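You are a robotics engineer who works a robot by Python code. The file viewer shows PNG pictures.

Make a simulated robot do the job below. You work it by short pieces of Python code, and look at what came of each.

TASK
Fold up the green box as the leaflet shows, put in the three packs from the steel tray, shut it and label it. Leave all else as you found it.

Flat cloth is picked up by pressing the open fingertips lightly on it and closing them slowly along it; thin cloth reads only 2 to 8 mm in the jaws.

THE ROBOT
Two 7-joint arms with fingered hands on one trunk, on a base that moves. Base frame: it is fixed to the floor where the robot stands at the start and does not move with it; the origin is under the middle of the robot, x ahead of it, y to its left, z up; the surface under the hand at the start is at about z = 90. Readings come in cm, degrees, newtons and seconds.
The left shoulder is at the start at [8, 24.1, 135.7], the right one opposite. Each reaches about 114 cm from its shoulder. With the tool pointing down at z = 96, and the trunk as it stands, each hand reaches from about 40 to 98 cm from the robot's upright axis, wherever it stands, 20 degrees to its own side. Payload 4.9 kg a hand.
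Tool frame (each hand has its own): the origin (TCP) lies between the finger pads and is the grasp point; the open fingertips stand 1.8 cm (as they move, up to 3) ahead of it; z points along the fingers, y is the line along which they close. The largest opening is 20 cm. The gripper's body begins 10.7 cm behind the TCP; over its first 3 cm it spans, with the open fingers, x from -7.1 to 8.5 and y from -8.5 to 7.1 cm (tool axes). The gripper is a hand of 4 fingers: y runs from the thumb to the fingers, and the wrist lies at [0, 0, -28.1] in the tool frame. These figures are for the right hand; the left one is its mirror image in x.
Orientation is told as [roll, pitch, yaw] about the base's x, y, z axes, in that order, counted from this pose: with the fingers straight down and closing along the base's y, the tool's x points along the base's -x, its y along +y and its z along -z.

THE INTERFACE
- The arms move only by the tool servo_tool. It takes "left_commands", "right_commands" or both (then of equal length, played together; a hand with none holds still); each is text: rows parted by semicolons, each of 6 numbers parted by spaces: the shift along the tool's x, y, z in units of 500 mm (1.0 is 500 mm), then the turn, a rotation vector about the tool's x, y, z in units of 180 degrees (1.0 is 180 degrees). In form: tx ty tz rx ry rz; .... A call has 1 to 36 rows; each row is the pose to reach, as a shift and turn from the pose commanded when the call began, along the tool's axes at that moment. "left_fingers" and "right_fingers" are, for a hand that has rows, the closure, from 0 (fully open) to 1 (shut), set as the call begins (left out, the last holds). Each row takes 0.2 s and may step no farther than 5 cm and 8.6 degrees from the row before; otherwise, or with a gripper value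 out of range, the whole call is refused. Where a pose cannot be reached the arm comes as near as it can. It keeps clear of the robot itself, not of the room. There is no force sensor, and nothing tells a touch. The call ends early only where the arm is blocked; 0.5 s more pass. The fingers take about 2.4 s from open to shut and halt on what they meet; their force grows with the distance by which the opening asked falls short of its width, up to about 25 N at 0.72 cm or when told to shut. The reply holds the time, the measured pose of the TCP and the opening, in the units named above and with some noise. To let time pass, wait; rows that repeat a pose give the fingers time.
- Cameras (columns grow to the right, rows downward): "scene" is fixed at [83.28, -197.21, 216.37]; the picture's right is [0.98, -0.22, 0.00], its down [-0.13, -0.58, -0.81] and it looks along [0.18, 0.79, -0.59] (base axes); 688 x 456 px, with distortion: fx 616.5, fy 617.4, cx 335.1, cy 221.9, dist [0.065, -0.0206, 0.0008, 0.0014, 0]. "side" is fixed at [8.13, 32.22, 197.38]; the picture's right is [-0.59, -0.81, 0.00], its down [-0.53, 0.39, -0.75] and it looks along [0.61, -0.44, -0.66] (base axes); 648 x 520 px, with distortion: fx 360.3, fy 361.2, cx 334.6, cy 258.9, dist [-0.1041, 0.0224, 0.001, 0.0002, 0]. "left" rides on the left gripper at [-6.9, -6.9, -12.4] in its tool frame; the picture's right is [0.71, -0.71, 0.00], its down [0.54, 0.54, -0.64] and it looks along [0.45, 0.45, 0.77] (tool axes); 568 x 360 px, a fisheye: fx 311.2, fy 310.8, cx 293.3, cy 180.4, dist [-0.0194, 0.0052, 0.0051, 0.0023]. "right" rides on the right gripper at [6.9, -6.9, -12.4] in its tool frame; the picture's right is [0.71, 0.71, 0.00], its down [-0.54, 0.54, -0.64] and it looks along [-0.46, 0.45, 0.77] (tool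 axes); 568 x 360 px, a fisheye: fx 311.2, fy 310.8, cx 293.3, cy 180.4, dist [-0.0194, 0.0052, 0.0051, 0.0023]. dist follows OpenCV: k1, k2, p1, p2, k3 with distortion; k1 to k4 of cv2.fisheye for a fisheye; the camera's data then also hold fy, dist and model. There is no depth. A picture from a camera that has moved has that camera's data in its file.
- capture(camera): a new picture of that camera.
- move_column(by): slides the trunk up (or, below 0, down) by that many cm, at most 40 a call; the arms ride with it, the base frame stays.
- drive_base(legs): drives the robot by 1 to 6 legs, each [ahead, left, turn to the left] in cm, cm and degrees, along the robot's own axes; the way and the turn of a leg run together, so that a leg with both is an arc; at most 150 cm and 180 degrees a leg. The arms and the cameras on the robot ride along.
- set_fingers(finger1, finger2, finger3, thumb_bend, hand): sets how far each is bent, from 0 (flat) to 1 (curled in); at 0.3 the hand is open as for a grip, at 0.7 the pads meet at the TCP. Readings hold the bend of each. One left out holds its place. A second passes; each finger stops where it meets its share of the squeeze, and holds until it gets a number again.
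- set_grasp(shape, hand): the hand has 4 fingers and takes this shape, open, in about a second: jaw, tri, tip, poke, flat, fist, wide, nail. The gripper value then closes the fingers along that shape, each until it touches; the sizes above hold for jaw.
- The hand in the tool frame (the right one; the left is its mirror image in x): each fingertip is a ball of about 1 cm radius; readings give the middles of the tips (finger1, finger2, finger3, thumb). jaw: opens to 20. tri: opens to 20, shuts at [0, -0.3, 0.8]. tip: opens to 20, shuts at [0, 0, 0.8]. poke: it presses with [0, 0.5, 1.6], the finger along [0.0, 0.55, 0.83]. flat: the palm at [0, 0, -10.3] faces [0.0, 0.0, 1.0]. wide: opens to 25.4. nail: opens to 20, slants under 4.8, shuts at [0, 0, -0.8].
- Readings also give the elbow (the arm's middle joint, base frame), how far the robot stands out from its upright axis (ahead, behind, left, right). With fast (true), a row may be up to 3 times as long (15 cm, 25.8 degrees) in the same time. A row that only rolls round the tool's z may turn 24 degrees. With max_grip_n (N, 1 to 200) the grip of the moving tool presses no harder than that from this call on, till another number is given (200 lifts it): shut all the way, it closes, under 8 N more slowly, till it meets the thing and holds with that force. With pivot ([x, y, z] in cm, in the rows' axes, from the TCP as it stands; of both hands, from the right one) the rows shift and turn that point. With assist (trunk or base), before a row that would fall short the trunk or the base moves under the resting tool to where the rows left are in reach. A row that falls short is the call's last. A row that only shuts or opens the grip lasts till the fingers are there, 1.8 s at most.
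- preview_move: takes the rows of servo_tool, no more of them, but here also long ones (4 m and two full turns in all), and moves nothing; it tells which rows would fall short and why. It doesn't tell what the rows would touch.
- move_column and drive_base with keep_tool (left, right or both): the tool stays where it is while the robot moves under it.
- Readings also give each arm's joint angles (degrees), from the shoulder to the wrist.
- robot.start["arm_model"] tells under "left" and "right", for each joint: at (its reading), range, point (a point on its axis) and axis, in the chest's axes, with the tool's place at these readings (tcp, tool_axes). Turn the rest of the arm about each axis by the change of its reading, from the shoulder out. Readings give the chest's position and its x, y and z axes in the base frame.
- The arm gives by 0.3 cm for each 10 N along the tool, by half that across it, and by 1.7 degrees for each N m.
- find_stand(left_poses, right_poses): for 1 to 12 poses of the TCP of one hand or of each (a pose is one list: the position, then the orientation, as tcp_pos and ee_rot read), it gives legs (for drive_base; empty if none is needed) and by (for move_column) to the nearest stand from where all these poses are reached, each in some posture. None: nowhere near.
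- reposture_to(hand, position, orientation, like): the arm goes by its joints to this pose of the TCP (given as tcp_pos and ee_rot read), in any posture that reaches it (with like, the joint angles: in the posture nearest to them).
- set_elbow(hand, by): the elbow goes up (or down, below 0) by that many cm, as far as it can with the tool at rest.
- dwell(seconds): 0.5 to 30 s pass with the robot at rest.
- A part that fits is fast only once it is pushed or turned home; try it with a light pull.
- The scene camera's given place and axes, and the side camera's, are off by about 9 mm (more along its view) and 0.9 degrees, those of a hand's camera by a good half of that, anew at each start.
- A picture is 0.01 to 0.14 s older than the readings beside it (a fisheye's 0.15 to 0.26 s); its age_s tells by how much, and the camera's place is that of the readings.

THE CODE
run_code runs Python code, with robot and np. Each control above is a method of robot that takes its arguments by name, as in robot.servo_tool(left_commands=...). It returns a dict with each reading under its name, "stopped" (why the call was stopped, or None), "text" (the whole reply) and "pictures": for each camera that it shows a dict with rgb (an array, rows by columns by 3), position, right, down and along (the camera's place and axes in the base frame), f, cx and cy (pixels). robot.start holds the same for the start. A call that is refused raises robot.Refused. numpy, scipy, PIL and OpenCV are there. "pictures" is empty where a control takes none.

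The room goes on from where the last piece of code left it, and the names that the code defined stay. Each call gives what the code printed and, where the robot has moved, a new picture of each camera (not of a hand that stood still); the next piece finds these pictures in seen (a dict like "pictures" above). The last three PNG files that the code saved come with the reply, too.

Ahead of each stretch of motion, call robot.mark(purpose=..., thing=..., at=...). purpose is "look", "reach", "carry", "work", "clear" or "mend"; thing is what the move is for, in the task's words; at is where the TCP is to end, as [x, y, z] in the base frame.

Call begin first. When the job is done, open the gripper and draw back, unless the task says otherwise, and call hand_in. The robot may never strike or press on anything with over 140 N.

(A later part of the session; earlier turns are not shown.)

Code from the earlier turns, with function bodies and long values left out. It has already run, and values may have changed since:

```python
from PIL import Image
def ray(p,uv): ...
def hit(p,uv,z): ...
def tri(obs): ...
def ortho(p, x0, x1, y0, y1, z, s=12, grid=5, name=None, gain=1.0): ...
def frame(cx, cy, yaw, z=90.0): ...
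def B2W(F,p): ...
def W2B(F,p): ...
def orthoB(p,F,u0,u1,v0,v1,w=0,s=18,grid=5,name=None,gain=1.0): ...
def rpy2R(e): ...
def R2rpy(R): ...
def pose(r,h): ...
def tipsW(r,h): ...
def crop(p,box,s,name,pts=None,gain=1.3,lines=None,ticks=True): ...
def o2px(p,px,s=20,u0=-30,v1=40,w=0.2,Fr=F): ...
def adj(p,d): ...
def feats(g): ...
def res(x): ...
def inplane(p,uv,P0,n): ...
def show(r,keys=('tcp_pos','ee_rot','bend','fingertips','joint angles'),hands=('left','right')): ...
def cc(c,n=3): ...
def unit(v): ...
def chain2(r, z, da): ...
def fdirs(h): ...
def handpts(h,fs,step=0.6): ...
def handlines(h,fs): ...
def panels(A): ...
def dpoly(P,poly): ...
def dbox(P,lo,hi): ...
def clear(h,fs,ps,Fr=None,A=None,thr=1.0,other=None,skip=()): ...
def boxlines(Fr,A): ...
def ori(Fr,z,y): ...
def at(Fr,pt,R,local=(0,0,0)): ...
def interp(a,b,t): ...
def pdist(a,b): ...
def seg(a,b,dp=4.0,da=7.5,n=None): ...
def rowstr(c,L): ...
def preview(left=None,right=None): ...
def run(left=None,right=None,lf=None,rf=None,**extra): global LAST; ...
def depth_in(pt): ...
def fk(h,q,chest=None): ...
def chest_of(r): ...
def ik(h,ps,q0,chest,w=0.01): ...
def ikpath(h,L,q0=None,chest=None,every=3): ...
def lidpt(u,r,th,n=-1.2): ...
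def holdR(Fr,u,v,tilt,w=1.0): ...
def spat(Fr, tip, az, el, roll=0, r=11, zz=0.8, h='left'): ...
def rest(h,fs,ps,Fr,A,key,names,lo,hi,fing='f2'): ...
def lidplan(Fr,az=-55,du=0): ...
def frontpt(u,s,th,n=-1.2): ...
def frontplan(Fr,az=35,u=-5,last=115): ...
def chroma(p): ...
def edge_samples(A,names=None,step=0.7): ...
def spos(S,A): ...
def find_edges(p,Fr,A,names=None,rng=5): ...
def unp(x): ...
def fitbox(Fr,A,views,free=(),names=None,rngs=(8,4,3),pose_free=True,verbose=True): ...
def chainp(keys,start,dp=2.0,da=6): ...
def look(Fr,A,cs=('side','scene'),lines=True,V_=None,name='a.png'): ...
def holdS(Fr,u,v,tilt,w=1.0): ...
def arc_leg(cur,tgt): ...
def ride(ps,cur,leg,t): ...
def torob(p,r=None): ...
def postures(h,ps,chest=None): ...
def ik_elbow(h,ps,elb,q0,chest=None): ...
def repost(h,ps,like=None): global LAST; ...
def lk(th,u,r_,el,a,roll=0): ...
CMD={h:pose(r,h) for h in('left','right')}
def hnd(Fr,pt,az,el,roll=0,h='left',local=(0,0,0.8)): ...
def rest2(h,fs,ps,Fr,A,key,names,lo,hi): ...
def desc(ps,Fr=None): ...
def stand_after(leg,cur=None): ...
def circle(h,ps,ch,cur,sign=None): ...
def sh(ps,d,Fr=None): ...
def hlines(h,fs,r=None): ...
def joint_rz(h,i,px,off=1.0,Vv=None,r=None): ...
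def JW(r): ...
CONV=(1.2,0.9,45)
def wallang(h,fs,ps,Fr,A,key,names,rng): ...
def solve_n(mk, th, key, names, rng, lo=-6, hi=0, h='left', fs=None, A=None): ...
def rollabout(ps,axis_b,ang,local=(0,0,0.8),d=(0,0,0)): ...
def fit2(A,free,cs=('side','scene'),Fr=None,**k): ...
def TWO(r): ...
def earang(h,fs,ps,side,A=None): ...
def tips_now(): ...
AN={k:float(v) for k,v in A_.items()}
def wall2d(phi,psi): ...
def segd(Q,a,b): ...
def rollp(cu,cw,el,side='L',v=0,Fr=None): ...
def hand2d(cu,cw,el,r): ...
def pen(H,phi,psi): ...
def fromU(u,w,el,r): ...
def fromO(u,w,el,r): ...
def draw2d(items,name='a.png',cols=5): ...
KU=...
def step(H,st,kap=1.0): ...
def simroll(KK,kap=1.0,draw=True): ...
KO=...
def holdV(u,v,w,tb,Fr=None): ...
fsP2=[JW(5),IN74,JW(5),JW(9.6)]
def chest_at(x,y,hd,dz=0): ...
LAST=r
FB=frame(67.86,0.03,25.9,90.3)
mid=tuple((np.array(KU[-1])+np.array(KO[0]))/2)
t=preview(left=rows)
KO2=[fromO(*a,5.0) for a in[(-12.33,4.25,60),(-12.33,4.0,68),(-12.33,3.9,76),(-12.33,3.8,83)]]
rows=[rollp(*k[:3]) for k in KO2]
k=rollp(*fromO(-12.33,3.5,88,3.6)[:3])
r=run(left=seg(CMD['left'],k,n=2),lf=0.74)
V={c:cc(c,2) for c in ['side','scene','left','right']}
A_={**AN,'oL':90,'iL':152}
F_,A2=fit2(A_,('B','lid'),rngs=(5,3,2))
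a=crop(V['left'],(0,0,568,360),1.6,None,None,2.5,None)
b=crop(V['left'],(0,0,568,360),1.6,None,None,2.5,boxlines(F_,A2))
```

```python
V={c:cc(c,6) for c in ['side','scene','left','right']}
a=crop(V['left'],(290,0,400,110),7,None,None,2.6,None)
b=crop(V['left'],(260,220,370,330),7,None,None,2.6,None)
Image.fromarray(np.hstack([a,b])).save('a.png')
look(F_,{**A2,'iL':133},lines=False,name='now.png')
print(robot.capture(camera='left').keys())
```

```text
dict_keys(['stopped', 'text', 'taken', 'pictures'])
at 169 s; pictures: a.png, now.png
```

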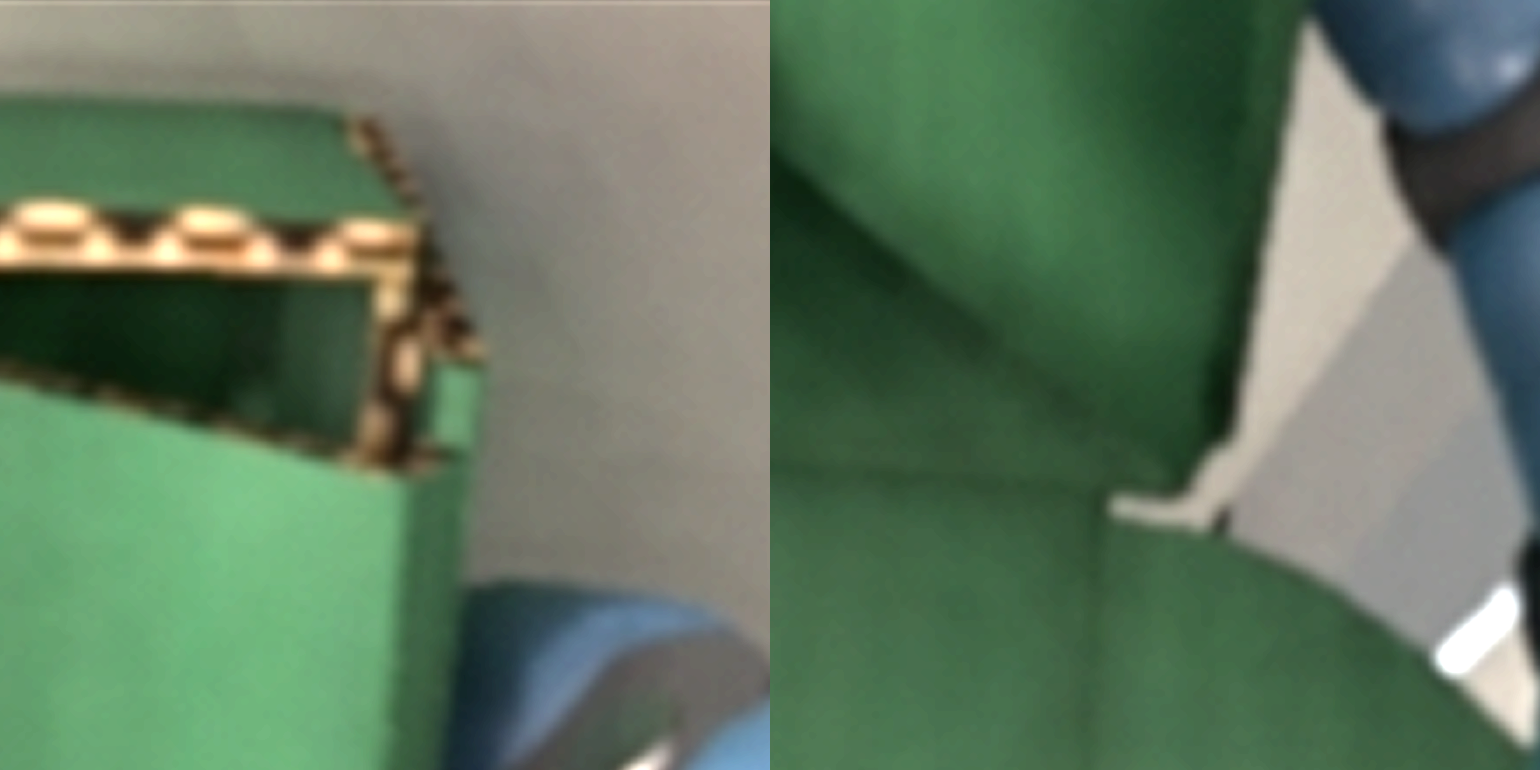

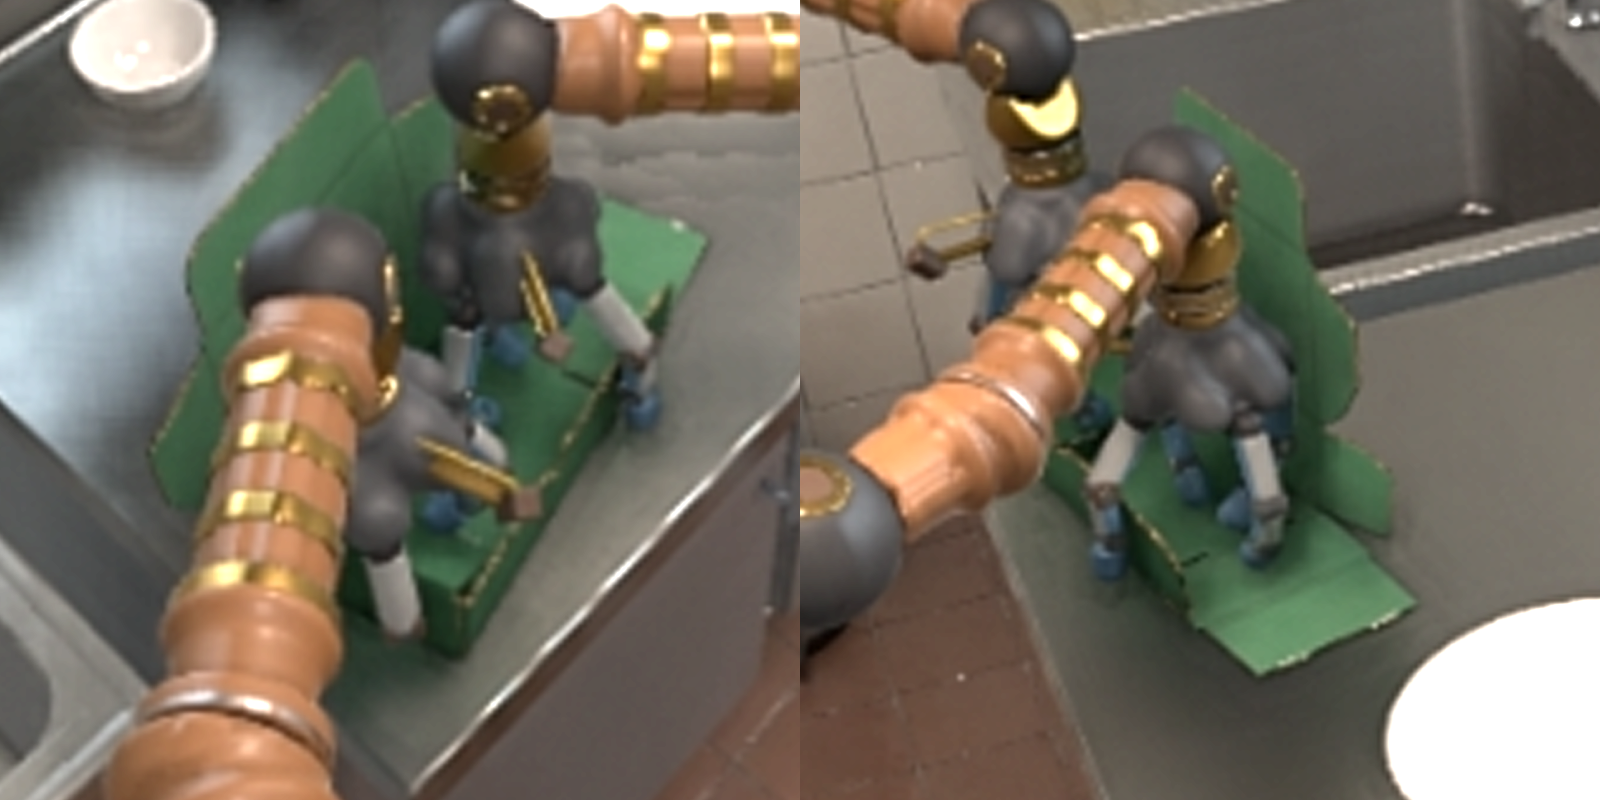

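```python
KG=[fromO(*a,5.0) for a in[(-12.4,4.2,80),(-12.45,4.3,72),(-12.55,4.4,64),(-12.7,4.4,56),(-12.9,4.3,49),(-13.05,4.15,51),(-13.2,3.95,53),(-13.35,3.75,55.5)]]
rows=[rollp(*k[:3]) for k in KG]
robot.mark(purpose="mend",thing="press the back ear down under the left inner wall",at=[float(x) for x in rows[-1][0]])
r=run(left=rows,lf=0.6); print(r['left_fingertips'],W2B(FB,tipsW(r,'left')))
V={c:cc(c,2) for c in ['side','scene','left','right']}
A_={**AN,'oL':76,'iL':120,'B':80}
F_,A2=fit2(A_,('B','lid'),rngs=(8,5,3,2))
look(F_,A2,name='now.png')
a=crop(V['left'],(0,0,568,360),1.6,None,None,2.5,None)
b=crop(V['left'],(0,0,568,360),1.6,None,None,2.5,boxlines(F_,A2))
Image.fromarray(np.hstack([a,b])).save('b.png')
```

```text
left err [ 0.04 -0.17  0.1 ] 0.1 pos [63.14  9.66 96.81] j [46.6, 81.2, -91.0, 89.4, 103.6, -61.9, 2.2]
[[-3.79, 1.07, 0.35], [-0.87, 3.87, 0.28], [4.15, -0.57, 0.49], [0.03, -4.65, 0.72]] [[ -7.69  -1.96   8.17]
 [ -7.81   2.09   8.18]
 [-13.2    2.49   4.22]
 [-13.04  -3.31   4.04]]
fit [177, 143] med 0.29 [68.09 -0.07 26.37] {'B': np.float64(76.9), 'lid': np.float64(9.1)}
at 172 s; pictures: scene, left, side, now.png, b.png
```

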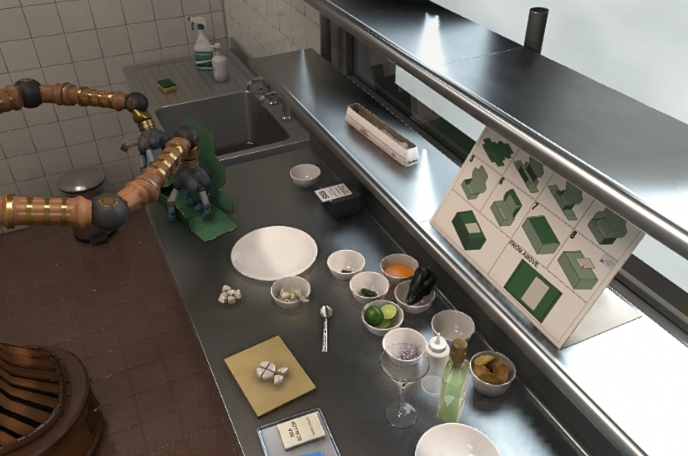

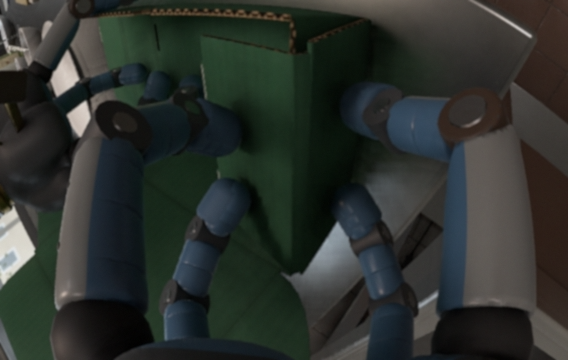

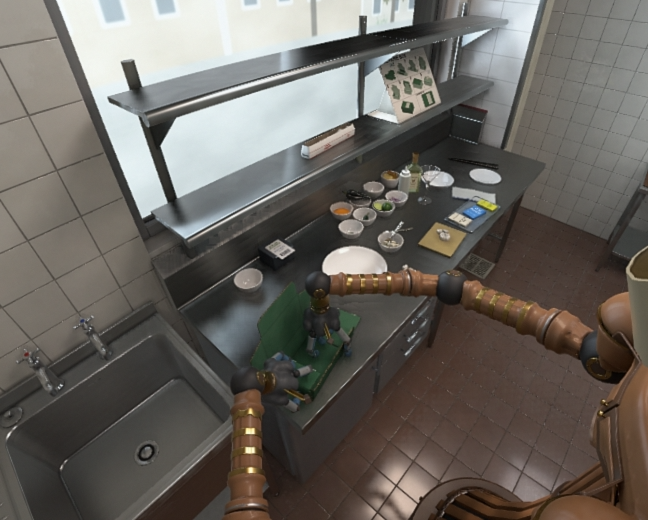

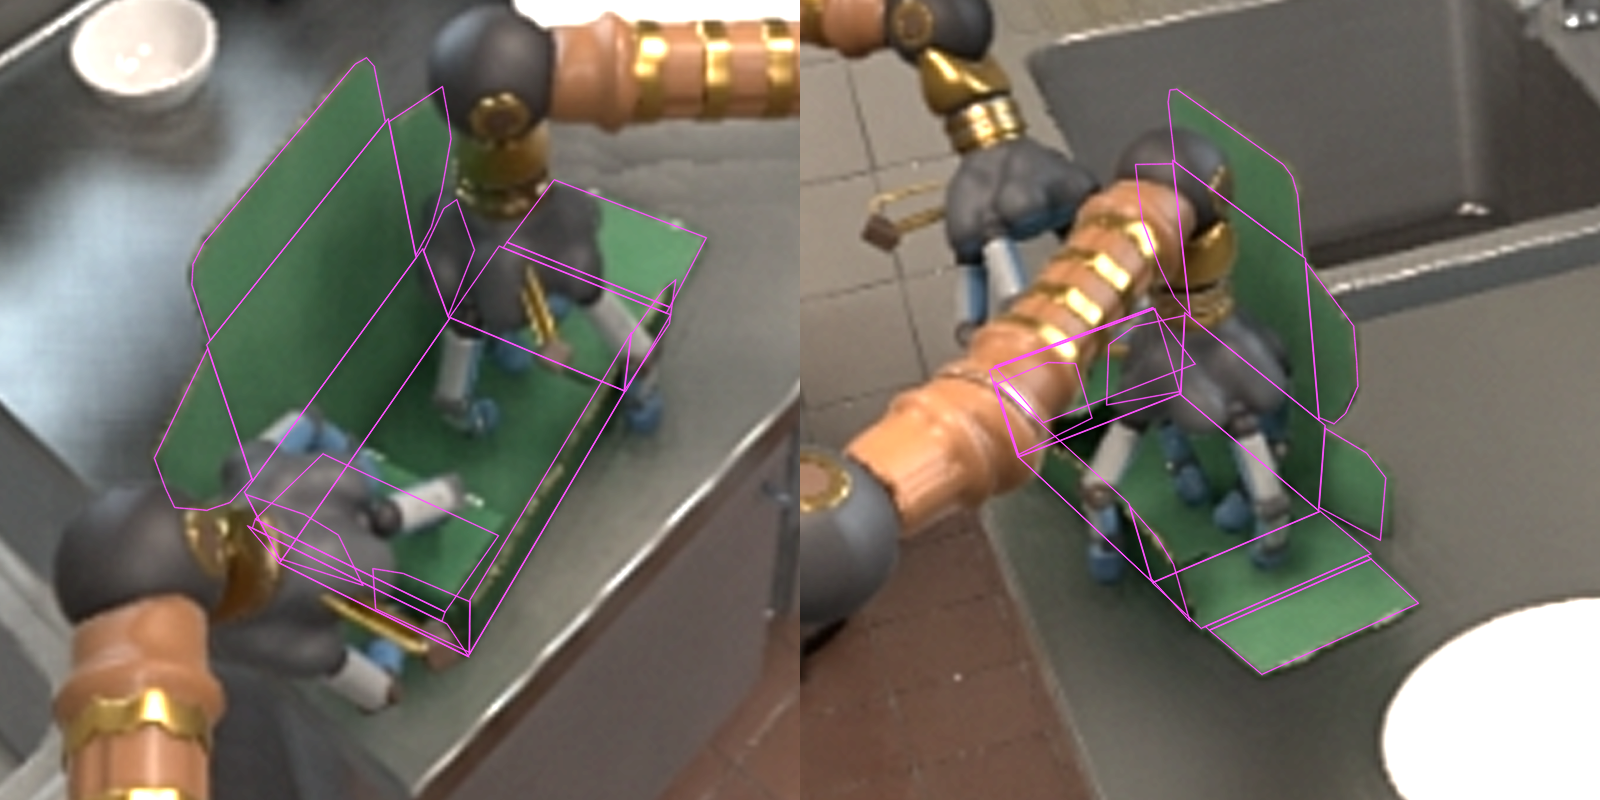

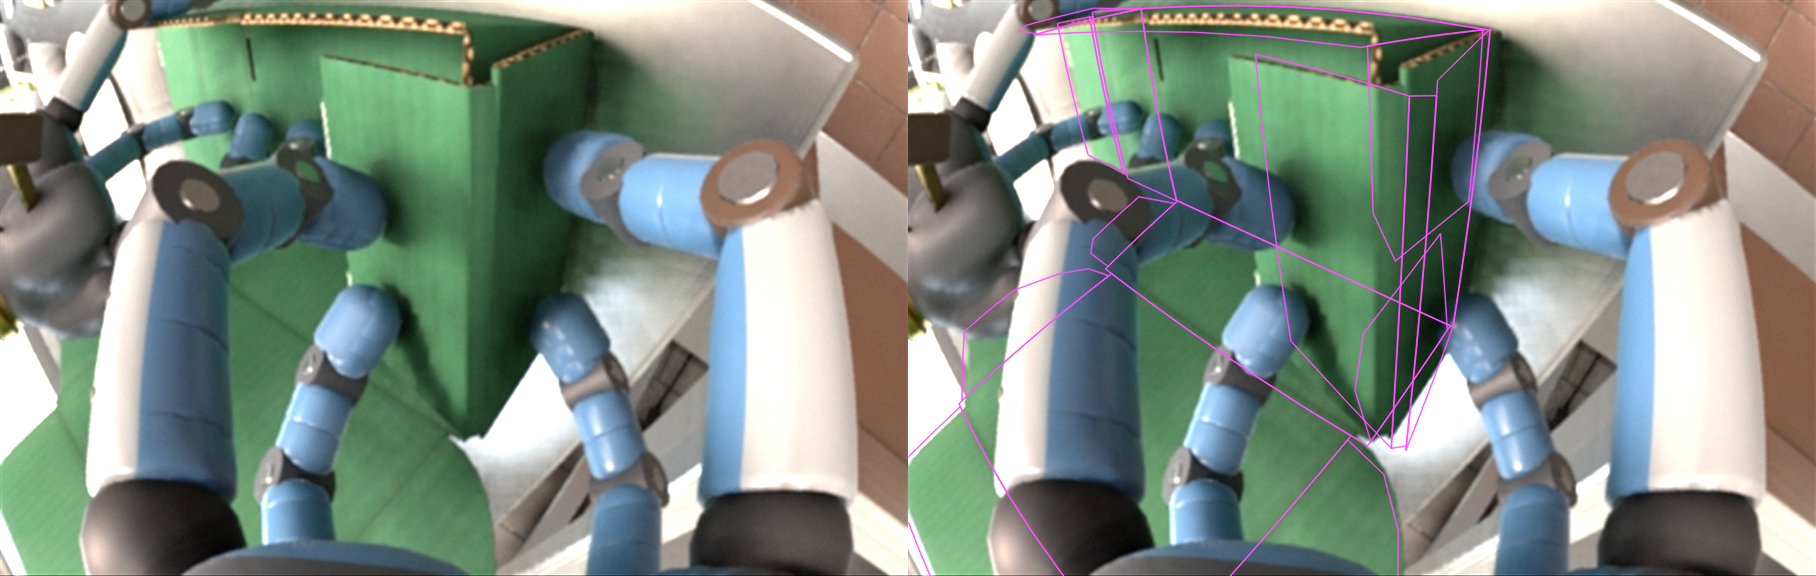

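```python
V={c:cc(c,6) for c in ['side','scene','left','right']}
a=crop(V['left'],(190,0,390,110),8,None,None,2.6,None)
b=crop(V['left'],(190,190,390,300),8,None,None,2.6,None)
Image.fromarray(np.vstack([a,b])).save('a.png')
print(W2B(F_,V['left']['position']), LAST['left_gripper_width'],LAST['left_bend'],LAST['left_shape'])
```

```text
[-17.69 -10.17  16.43] 7.74 [0.6, 0.6, 0.58, 0.55] jaw
at 172 s; pictures: a.png
```

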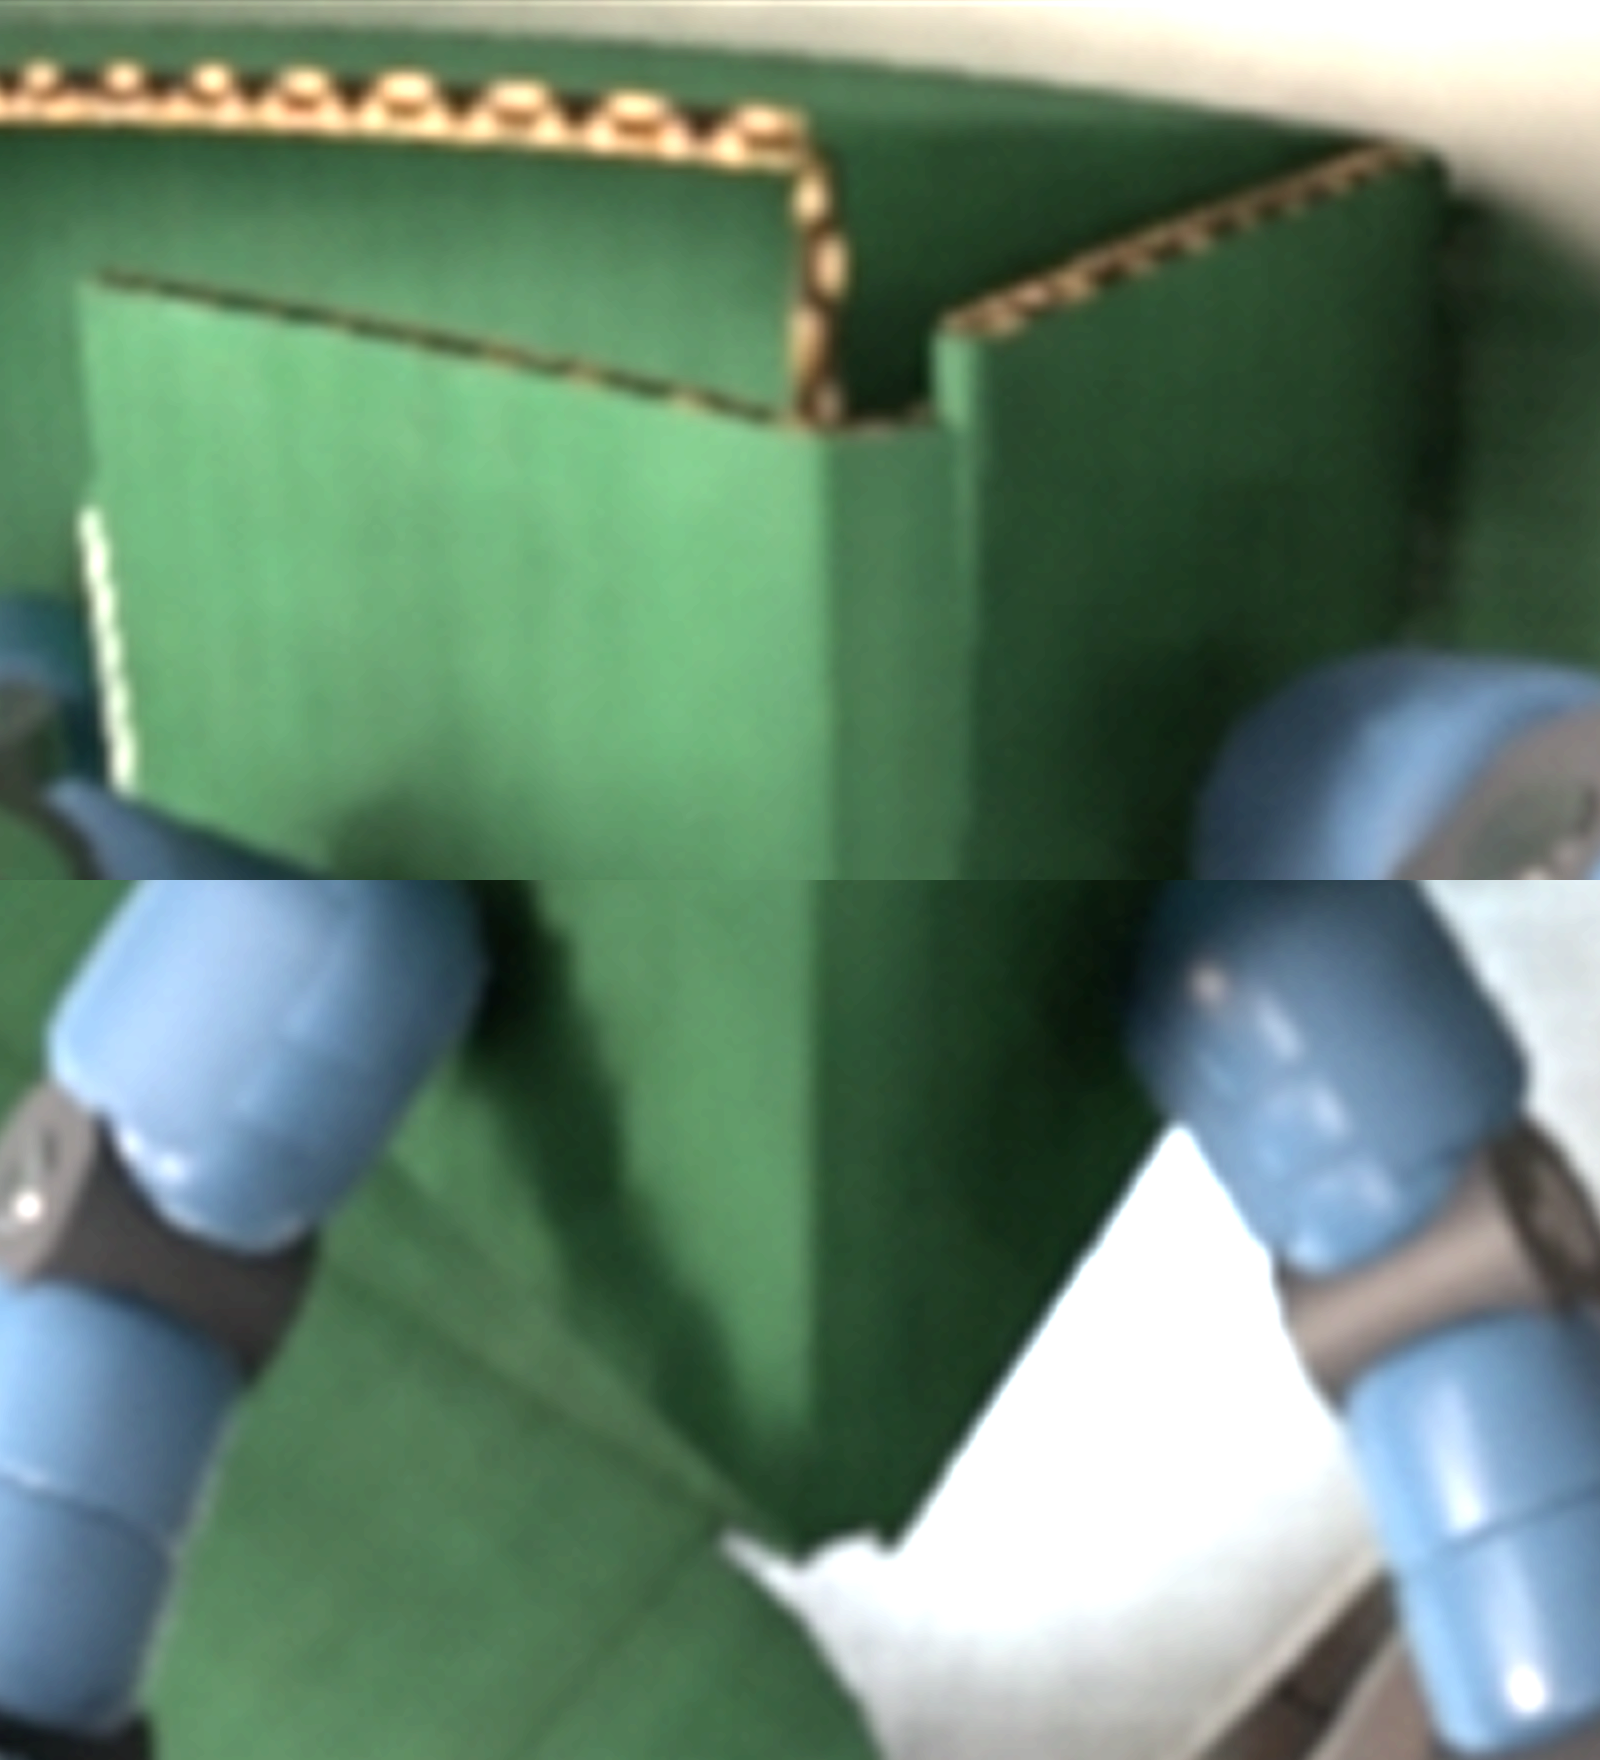

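```python
FB=frame(67.95,-0.02,26.2,90.3)
k=sh(CMD['left'],[-0.9,0,-1.0])
r=run(left=seg(CMD['left'],k,n=3)); print(r['left_fingertips'],W2B(FB,tipsW(r,'left')))
V={c:cc(c,2) for c in ['side','scene','left','right']}
A_={**AN,'oL':74,'iL':122,'B':80}
F_,A2=fit2(A_,('B','lid'),rngs=(8,5,3,2))
look(F_,A2,name='now.png')
```

```text
left err [ 0.15 -0.45  0.43] 0.7 pos [62.86 10.18 96.14] j [47.7, 80.2, -91.0, 89.6, 103.4, -61.6, 1.1]
[[-3.94, 1.36, 0.33], [-1.18, 4.05, 0.39], [4.15, -0.57, 0.49], [0.03, -4.65, 0.72]] [[ -8.15  -1.91   7.72]
 [ -8.14   1.94   7.66]
 [-13.83   2.49   3.53]
 [-13.71  -3.31   3.33]]
fit [195, 144] med 0.31 [68.08 -0.05 26.32] {'B': np.float64(77.3), 'lid': np.float64(9.1)}
at 173 s; pictures: scene, left, side, now.png
```

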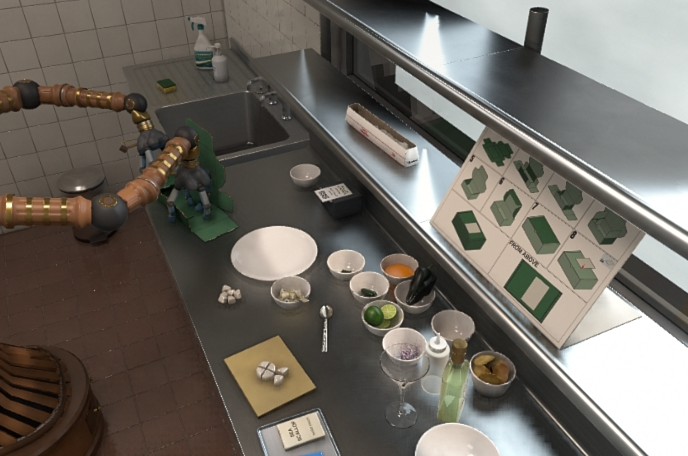

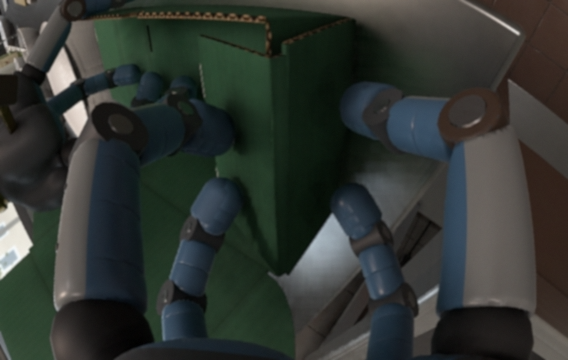

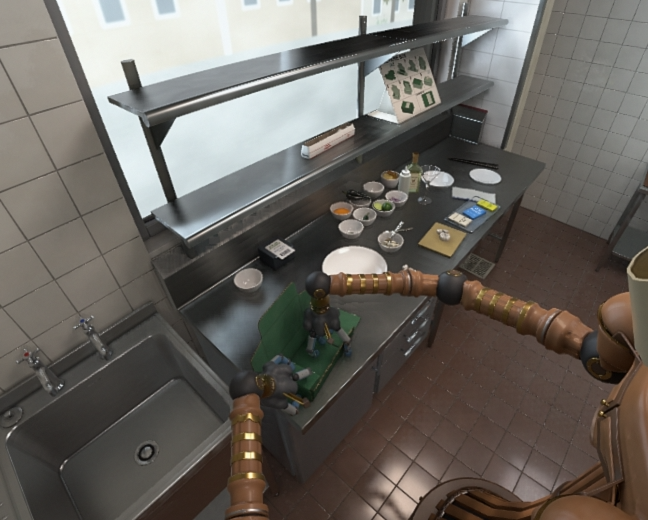

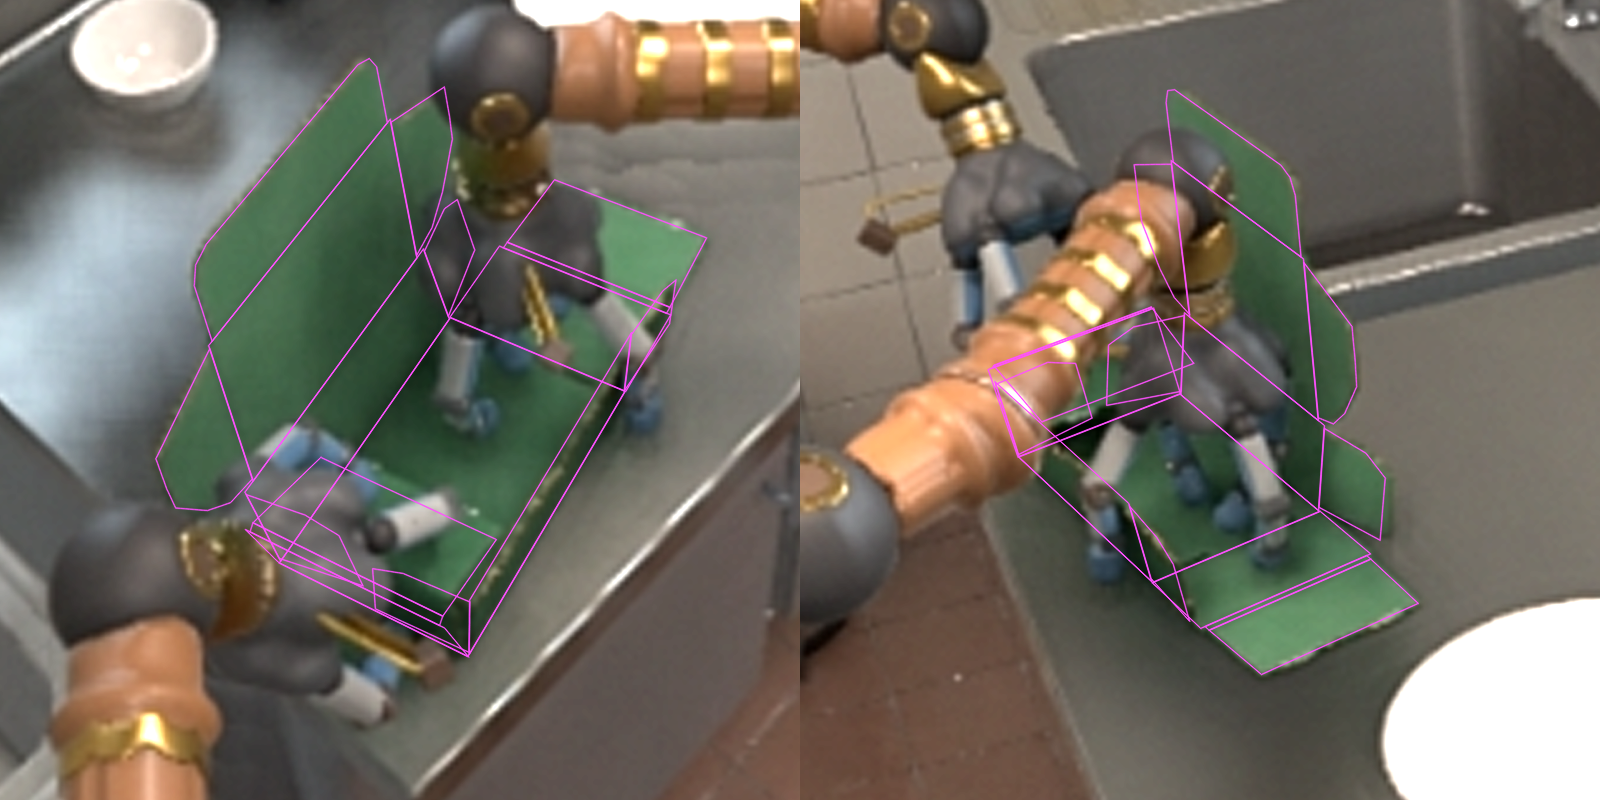

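```python
FB=frame(68.05,-0.04,26.3,90.3); AN.update(B=77.2,lid=9,F=85,oL=58,iL=80)
print(desc(CMD['left']))
fsK=[CONV,(11.8,0.45,-10),CONV,CONV]
k1=rollp(-12.3,7.6,50); k2=hnd(FB,[-16,0,9.3],-2,42,35); k3=hnd(FB,[-20,1,9.6],-9,33,18); k4=hnd(FB,[-23,2.6,9.3],-17,25,0)
LA=chainp([k1,k2,k3,k4],CMD['left'],2.2,7.5)
for ps in LA: print(desc(ps)[:40],clear('left',[JW(5)]*4,ps,FB,AN,0.6))
print('open',[clear('left',[CONV,JW(x),CONV,CONV],k4,FB,AN,1.0) for x in(7,9)],clear('left',fsK,k4,FB,AN,1.0))
k5=hnd(FB,[-14,-0.1,5.3],-20,25,0); k6=hnd(FB,[-14,-2.75,5.3],-20,25,0)
LB=seg(k4,k5,2.0)+seg(k5,k6,0.9)
for ps in LB: print(desc(ps)[:40],np.round(W2B(FB,ps[0]+ps[1]@[0,11.8,.45]),1),clear('left',fsK,ps,FB,AN,0.8))
print(clear('left',fsK,k6,FB,{**AN,'B':88,'lid':-6,'oL':80},0.8))
print(preview(left=LA+LB))
```

```text
tip [-11.5  -0.1   4.8] az -0 el 56 y [0.59 0.7  0.4 ]
tip [-11.9  -0.    6.2] az -0 el 53 y [0 {'oL': (-0.23, 'f2d'), 'sL': (0.53, 'f2d'), 'iL': (-1.07, 'f0m')}
tip [-12.3  -0.    7.6] az 0 el 50 y [0. {'oL': (-0.65, 'f2d'), 'sL': (-0.31, 'f2d'), 'iL': (-1.07, 'f1d')}
tip [-14.1  -0.    8.4] az -1 el 46 y [0 {'oL': (0.34, 'f3d'), 'sL': (0.34, 'f3d'), 'iL': (-0.48, 'f1d')}
tip [-16.   -0.    9.3] az -2 el 42 y [0 {}
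tip [-17.3   0.3   9.4] az -5 el 39 y [0 {}
tip [-18.7   0.7   9.5] az -7 el 36 y [0 {}
tip [-20.    1.    9.6] az -9 el 33 y [0 {}
tip [-21.    1.5   9.5] az -12 el 31 y [ {}
tip [-22.    2.1   9.4] az -15 el 28 y [ {}
tip [-23.    2.6   9.3] az -17 el 25 y [ {}
open [{}, {}] {}
tip [-21.5   2.1   8.6] az -18 el 25 y [ [-18.3  13.5   8.8] {}
tip [-20.    1.7   8. ] az -18 el 25 y [ [-16.7  13.    8.1] {}
tip [-18.5   1.2   7.3] az -18 el 25 y [ [-15.1  12.5   7.4] {}
tip [-17.    0.8   6.6] az -19 el 25 y [ [-13.5  12.1   6.8] {'sL': (0.51, 'f0d'), 'iL': (0.51, 'f0d')}
tip [-15.5   0.3   6. ] az -20 el 25 y [ [-11.9  11.6   6.1] {'oL': (-0.39, 'f0d'), 'sL': (-0.97, 'f0d'), 'iL': (-1.08, 'f0d')}
tip [-14.   -0.1   5.3] az -20 el 25 y [ [-10.3  11.1   5.4] {'oL': (-1.01, 'f3d'), 'sL': (-0.35, 'f3d'), 'iL': (-1.1, 'f0d')}
tip [-14.   -1.    5.3] az -20 el 25 y [ [-10.3  10.2   5.4] {'B': (0.73, 'f1d'), 'eBL': (0.77, 'f1d'), 'oL': (-1.01, 'f3d'), 'sL': (-0.35, 'f3d'), 'iL': (-1.1, 'f0d')}
tip [-14.   -1.9   5.3] az -20 el 25 y [ [-10.3   9.3   5.4] {'B': (-0.13, 'f1d'), 'eBL': (-0.08, 'f1d'), 'lid': (0.63, 'f1d'), 'dL': (0.55, 'f1m'), 'oL': (-1.01, 'f3d'), 'sL': (-0.35, 'f3d'), 'iL': (-1.1, 'f0d')}
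tip [-14.   -2.8   5.3] az -20 el 25 y [ [-10.3   8.4   5.4] {'B': (-0.99, 'f1d'), 'eBL': (-0.82, 'f1d'), 'lid': (0.5, 'f1d'), 'dL': (0.25, 'f1m'), 'oL': (-1.01, 'f3d'), 'sL': (-0.35, 'f3d'), 'iL': (-1.1, 'f0d')}
{'B': (0.06, 'f1d'), 'eBL': (0.15, 'f1d'), 'oL': (0.05, 'f0d'), 'sL': (0.16, 'f0d'), 'iL': (0.62, 'f0d')}
every row is in reach
left fingertips at the last pose, as now bent (base frame): [[60.8, 10.0, 99.4], [63.5, 11.4, 96.8], [58.6, 13.0, 92.0], [54.8, 10.7, 95.6]]
at 173 s; pictures: scene, side
```

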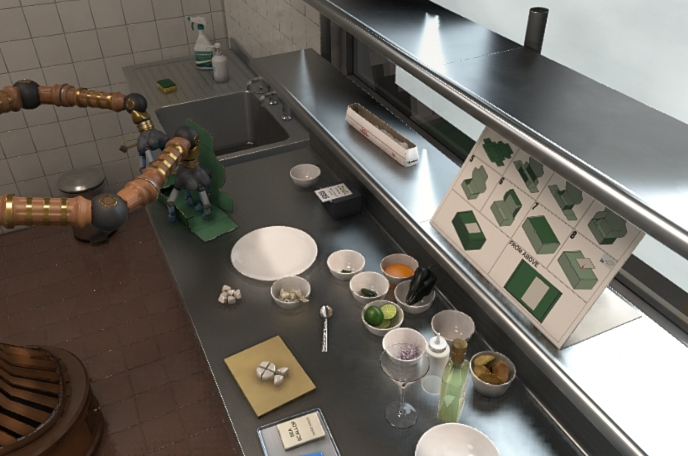

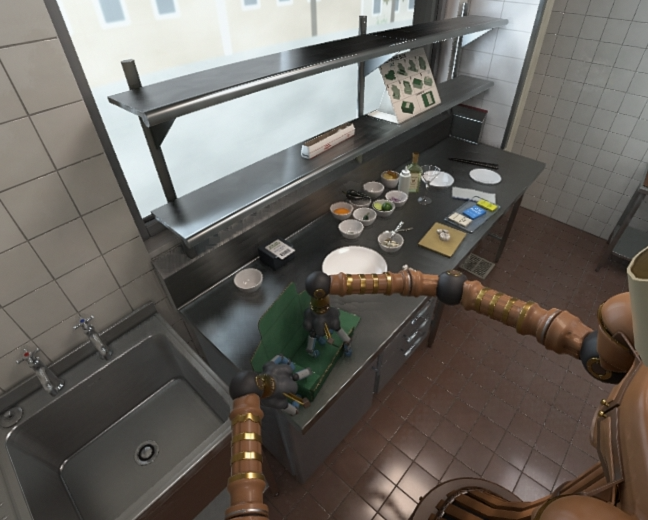

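```python
k6=hnd(FB,[-14,-2.8,4.6],-20,25,0)
robot.mark(purpose="mend",thing="push back wall of green box upright",at=[float(x) for x in k6[0]])
r=run(left=LA); print(r['left_fingertips'])
r=robot.set_fingers(finger1=0.69,finger2=0.255,finger3=0.69,thumb_bend=0.68,hand='left'); LAST=r; print(r['left_bend'],r['left_fingertips'])
V={c:cc(c,2) for c in ['side','scene','left','right']}
F_,A2=fit2(AN,('B','lid','oL','iL'),rngs=(8,5,3,2))
look(F_,A2,name='now.png')
a=crop(V['left'],(0,0,568,360),1.6,None,None,2.5,None)
b=crop(V['left'],(0,0,568,360),1.6,None,None,2.5,boxlines(F_,A2))
Image.fromarray(np.hstack([a,b])).save('b.png')
```

```text
left err [ 0.03 -0.27 -0.06] 0.5 pos [60.1  22.18 99.88] j [48.6, 71.5, -80.7, 58.5, 134.8, -87.2, -1.0]
[[-4.95, 0.09, 0.74], [0.02, 5.02, 0.79], [5.0, 0.0, 0.77], [0.01, -4.94, 0.83]]
[0.6, 0.36, 0.6, 0.68] [[-3.19, 0.09, 1.26], [0.04, 9.5, 0.77], [3.19, -0.06, 1.32], [-0.01, -1.58, 0.85]]
fit [190, 137] med 0.27 [68.09 -0.06 26.39] {'B': np.float64(77.6), 'lid': np.float64(8.9), 'oL': np.float64(47.3), 'iL': np.float64(72.3)}
at 176 s; pictures: scene, left, side, now.png, b.png
```

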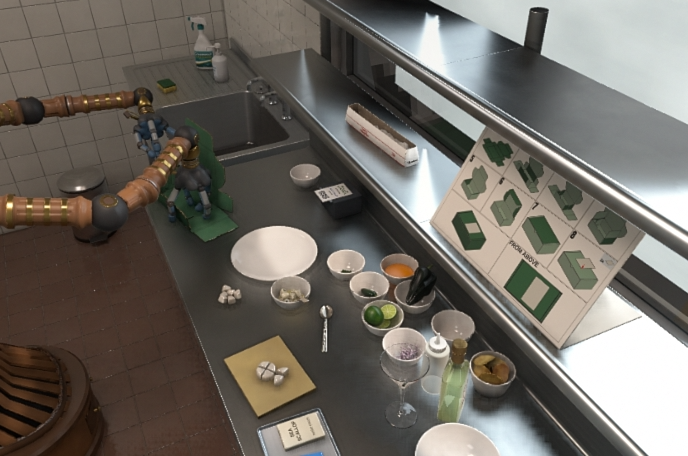

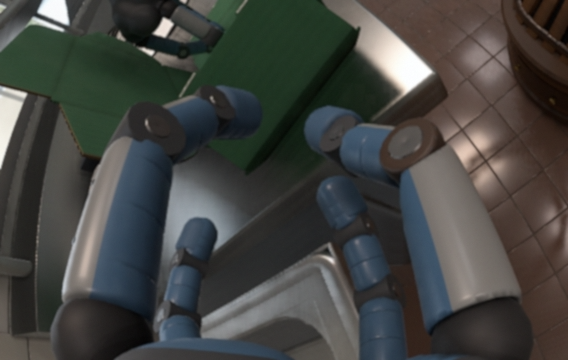

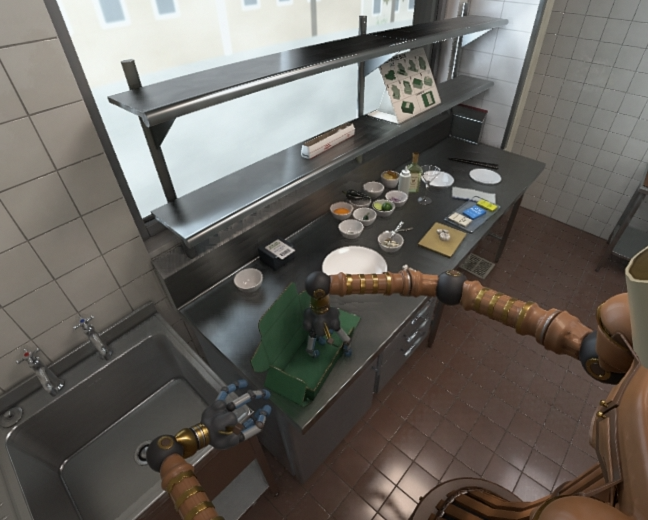

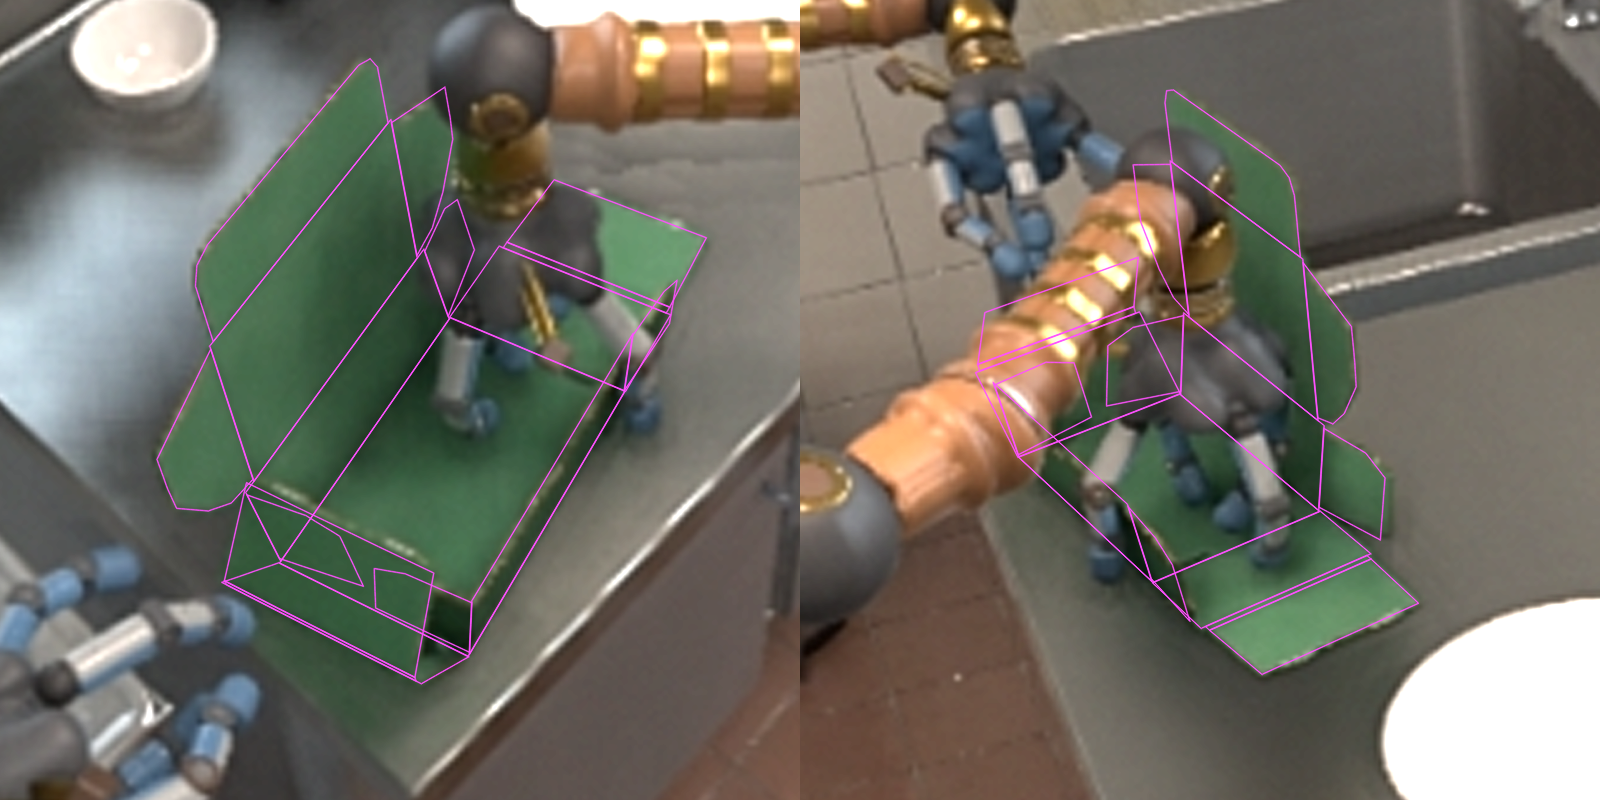

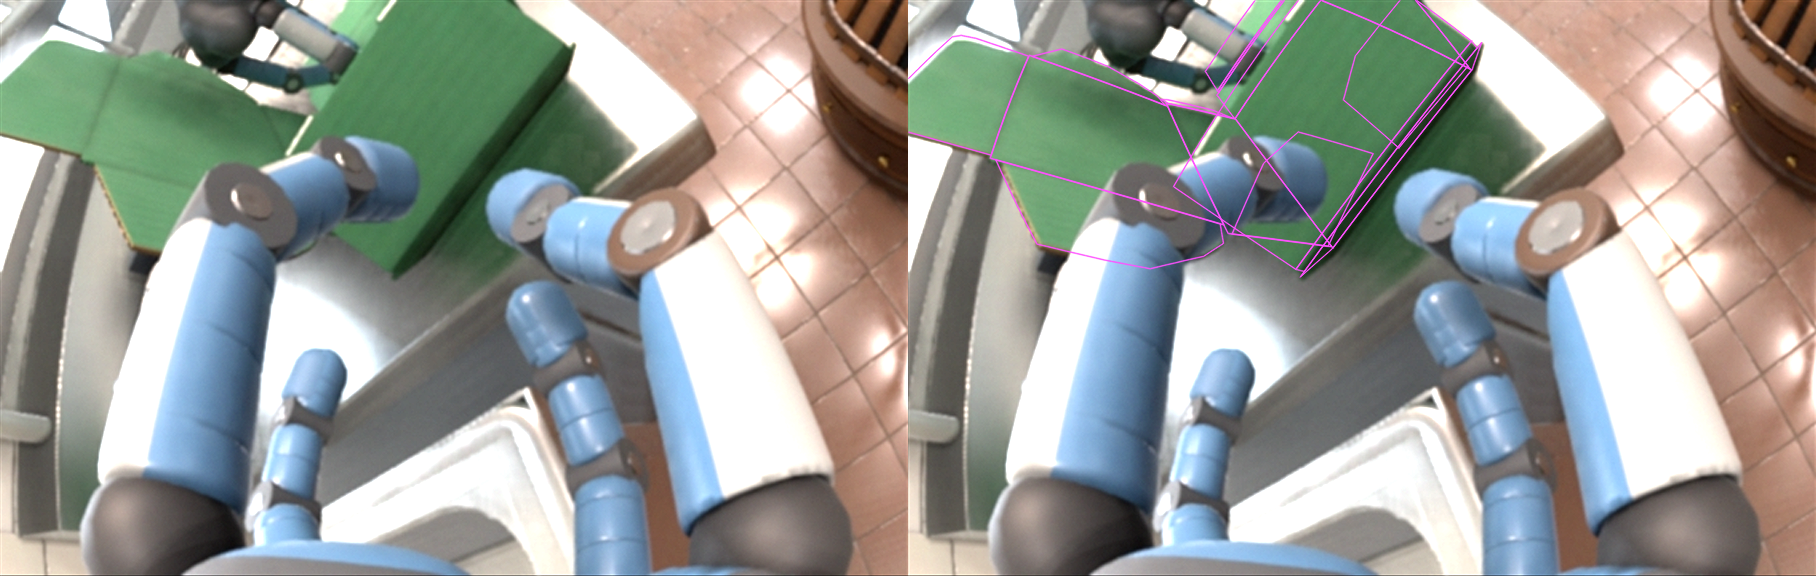

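```python
AN.update(oL=48,iL=74)
kk=[hnd(FB,[u,v,w],az,el,0) for u,v,w,az,el in[(-22,2.2,7.2,-18,22),(-20.8,1.8,5.2,-19,20),(-19.2,1.3,3.8,-20,19),(-17.4,0.8,3.7,-20,21),(-15.6,0.4,4.1,-20,23),(-14,-0.1,4.6,-20,25),(-14,-1.1,4.6,-20,25),(-14,-2.0,4.6,-20,25),(-14,-2.8,4.6,-20,25)]]
for ps in kk: print(desc(ps)[:40],np.round(W2B(FB,ps[0]+ps[1]@[0,11.8,.45]),1),clear('left',fsK,ps,FB,AN,0.8,skip=('oL','sL','iL')))
t=preview(left=kk); print(t)
if t.startswith('every'):
    r=run(left=kk); print(r['left_fingertips'],W2B(FB,tipsW(r,'left')))
    V={c:cc(c,2) for c in ['side','scene','left','right']}
    F_,A2=fit2({**AN,'B':88,'lid':-3,'oL':75},('B','lid'),rngs=(8,5,3,2))
    look(F_,A2,name='now.png')
    a=crop(V['left'],(0,0,568,360),1.6,None,None,2.5,None)
    b=crop(V['left'],(0,0,568,360),1.6,None,None,2.5,boxlines(F_,A2))
    Image.fromarray(np.hstack([a,b])).save('b.png')
```

```text
tip [-22.    2.2   7.2] az -18 el 22 y [ [-18.7  13.5   7.3] {}
tip [-20.8   1.8   5.2] az -19 el 20 y [ [-17.3  13.1   5.3] {}
tip [-19.2   1.3   3.8] az -20 el 19 y [ [-15.5  12.5   3.9] {}
tip [-17.4   0.8   3.7] az -20 el 21 y [ [-13.7  12.    3.8] {}
tip [-15.6   0.4   4.1] az -20 el 23 y [ [-11.9  11.6   4.2] {}
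tip [-14.   -0.1   4.6] az -20 el 25 y [ [-10.3  11.1   4.7] {}
tip [-14.   -1.1   4.6] az -20 el 25 y [ [-10.3  10.1   4.7] {'B': (0.77, 'f1d')}
tip [-14.   -2.    4.6] az -20 el 25 y [ [-10.3   9.2   4.7] {'B': (-0.11, 'f1d'), 'eBL': (-0.05, 'f1d')}
tip [-14.   -2.8   4.6] az -20 el 25 y [ [-10.3   8.4   4.7] {'B': (-0.89, 'f1d'), 'eBL': (-0.75, 'f1d')}
every row is in reach
left fingertips at the last pose, as now bent (base frame): [[59.5, 9.3, 97.6], [68.8, 12.1, 94.9], [59.3, 11.9, 91.8], [57.9, 10.8, 94.8]]
left err [ 0.04 -0.2   0.03] 0.2 pos [59.3  11.79 95.27] j [48.2, 66.8, -84.2, 69.9, 131.2, -78.4, 2.3]
[[-1.53, -0.05, 0.83], [0.11, 11.97, 0.31], [1.17, 0.04, 0.74], [0.04, -1.49, 0.92]] [[-13.18  -3.13   6.  ]
 [-10.14   8.55   4.71]
 [-14.31  -2.63   3.6 ]
 [-14.23  -4.28   4.55]]
fit [205, 129] med 0.37 [68.04 -0.06 26.61] {'B': np.float64(82.6), 'lid': np.float64(10.8)}
at 179 s; pictures: scene, left, side, now.png, b.png
```

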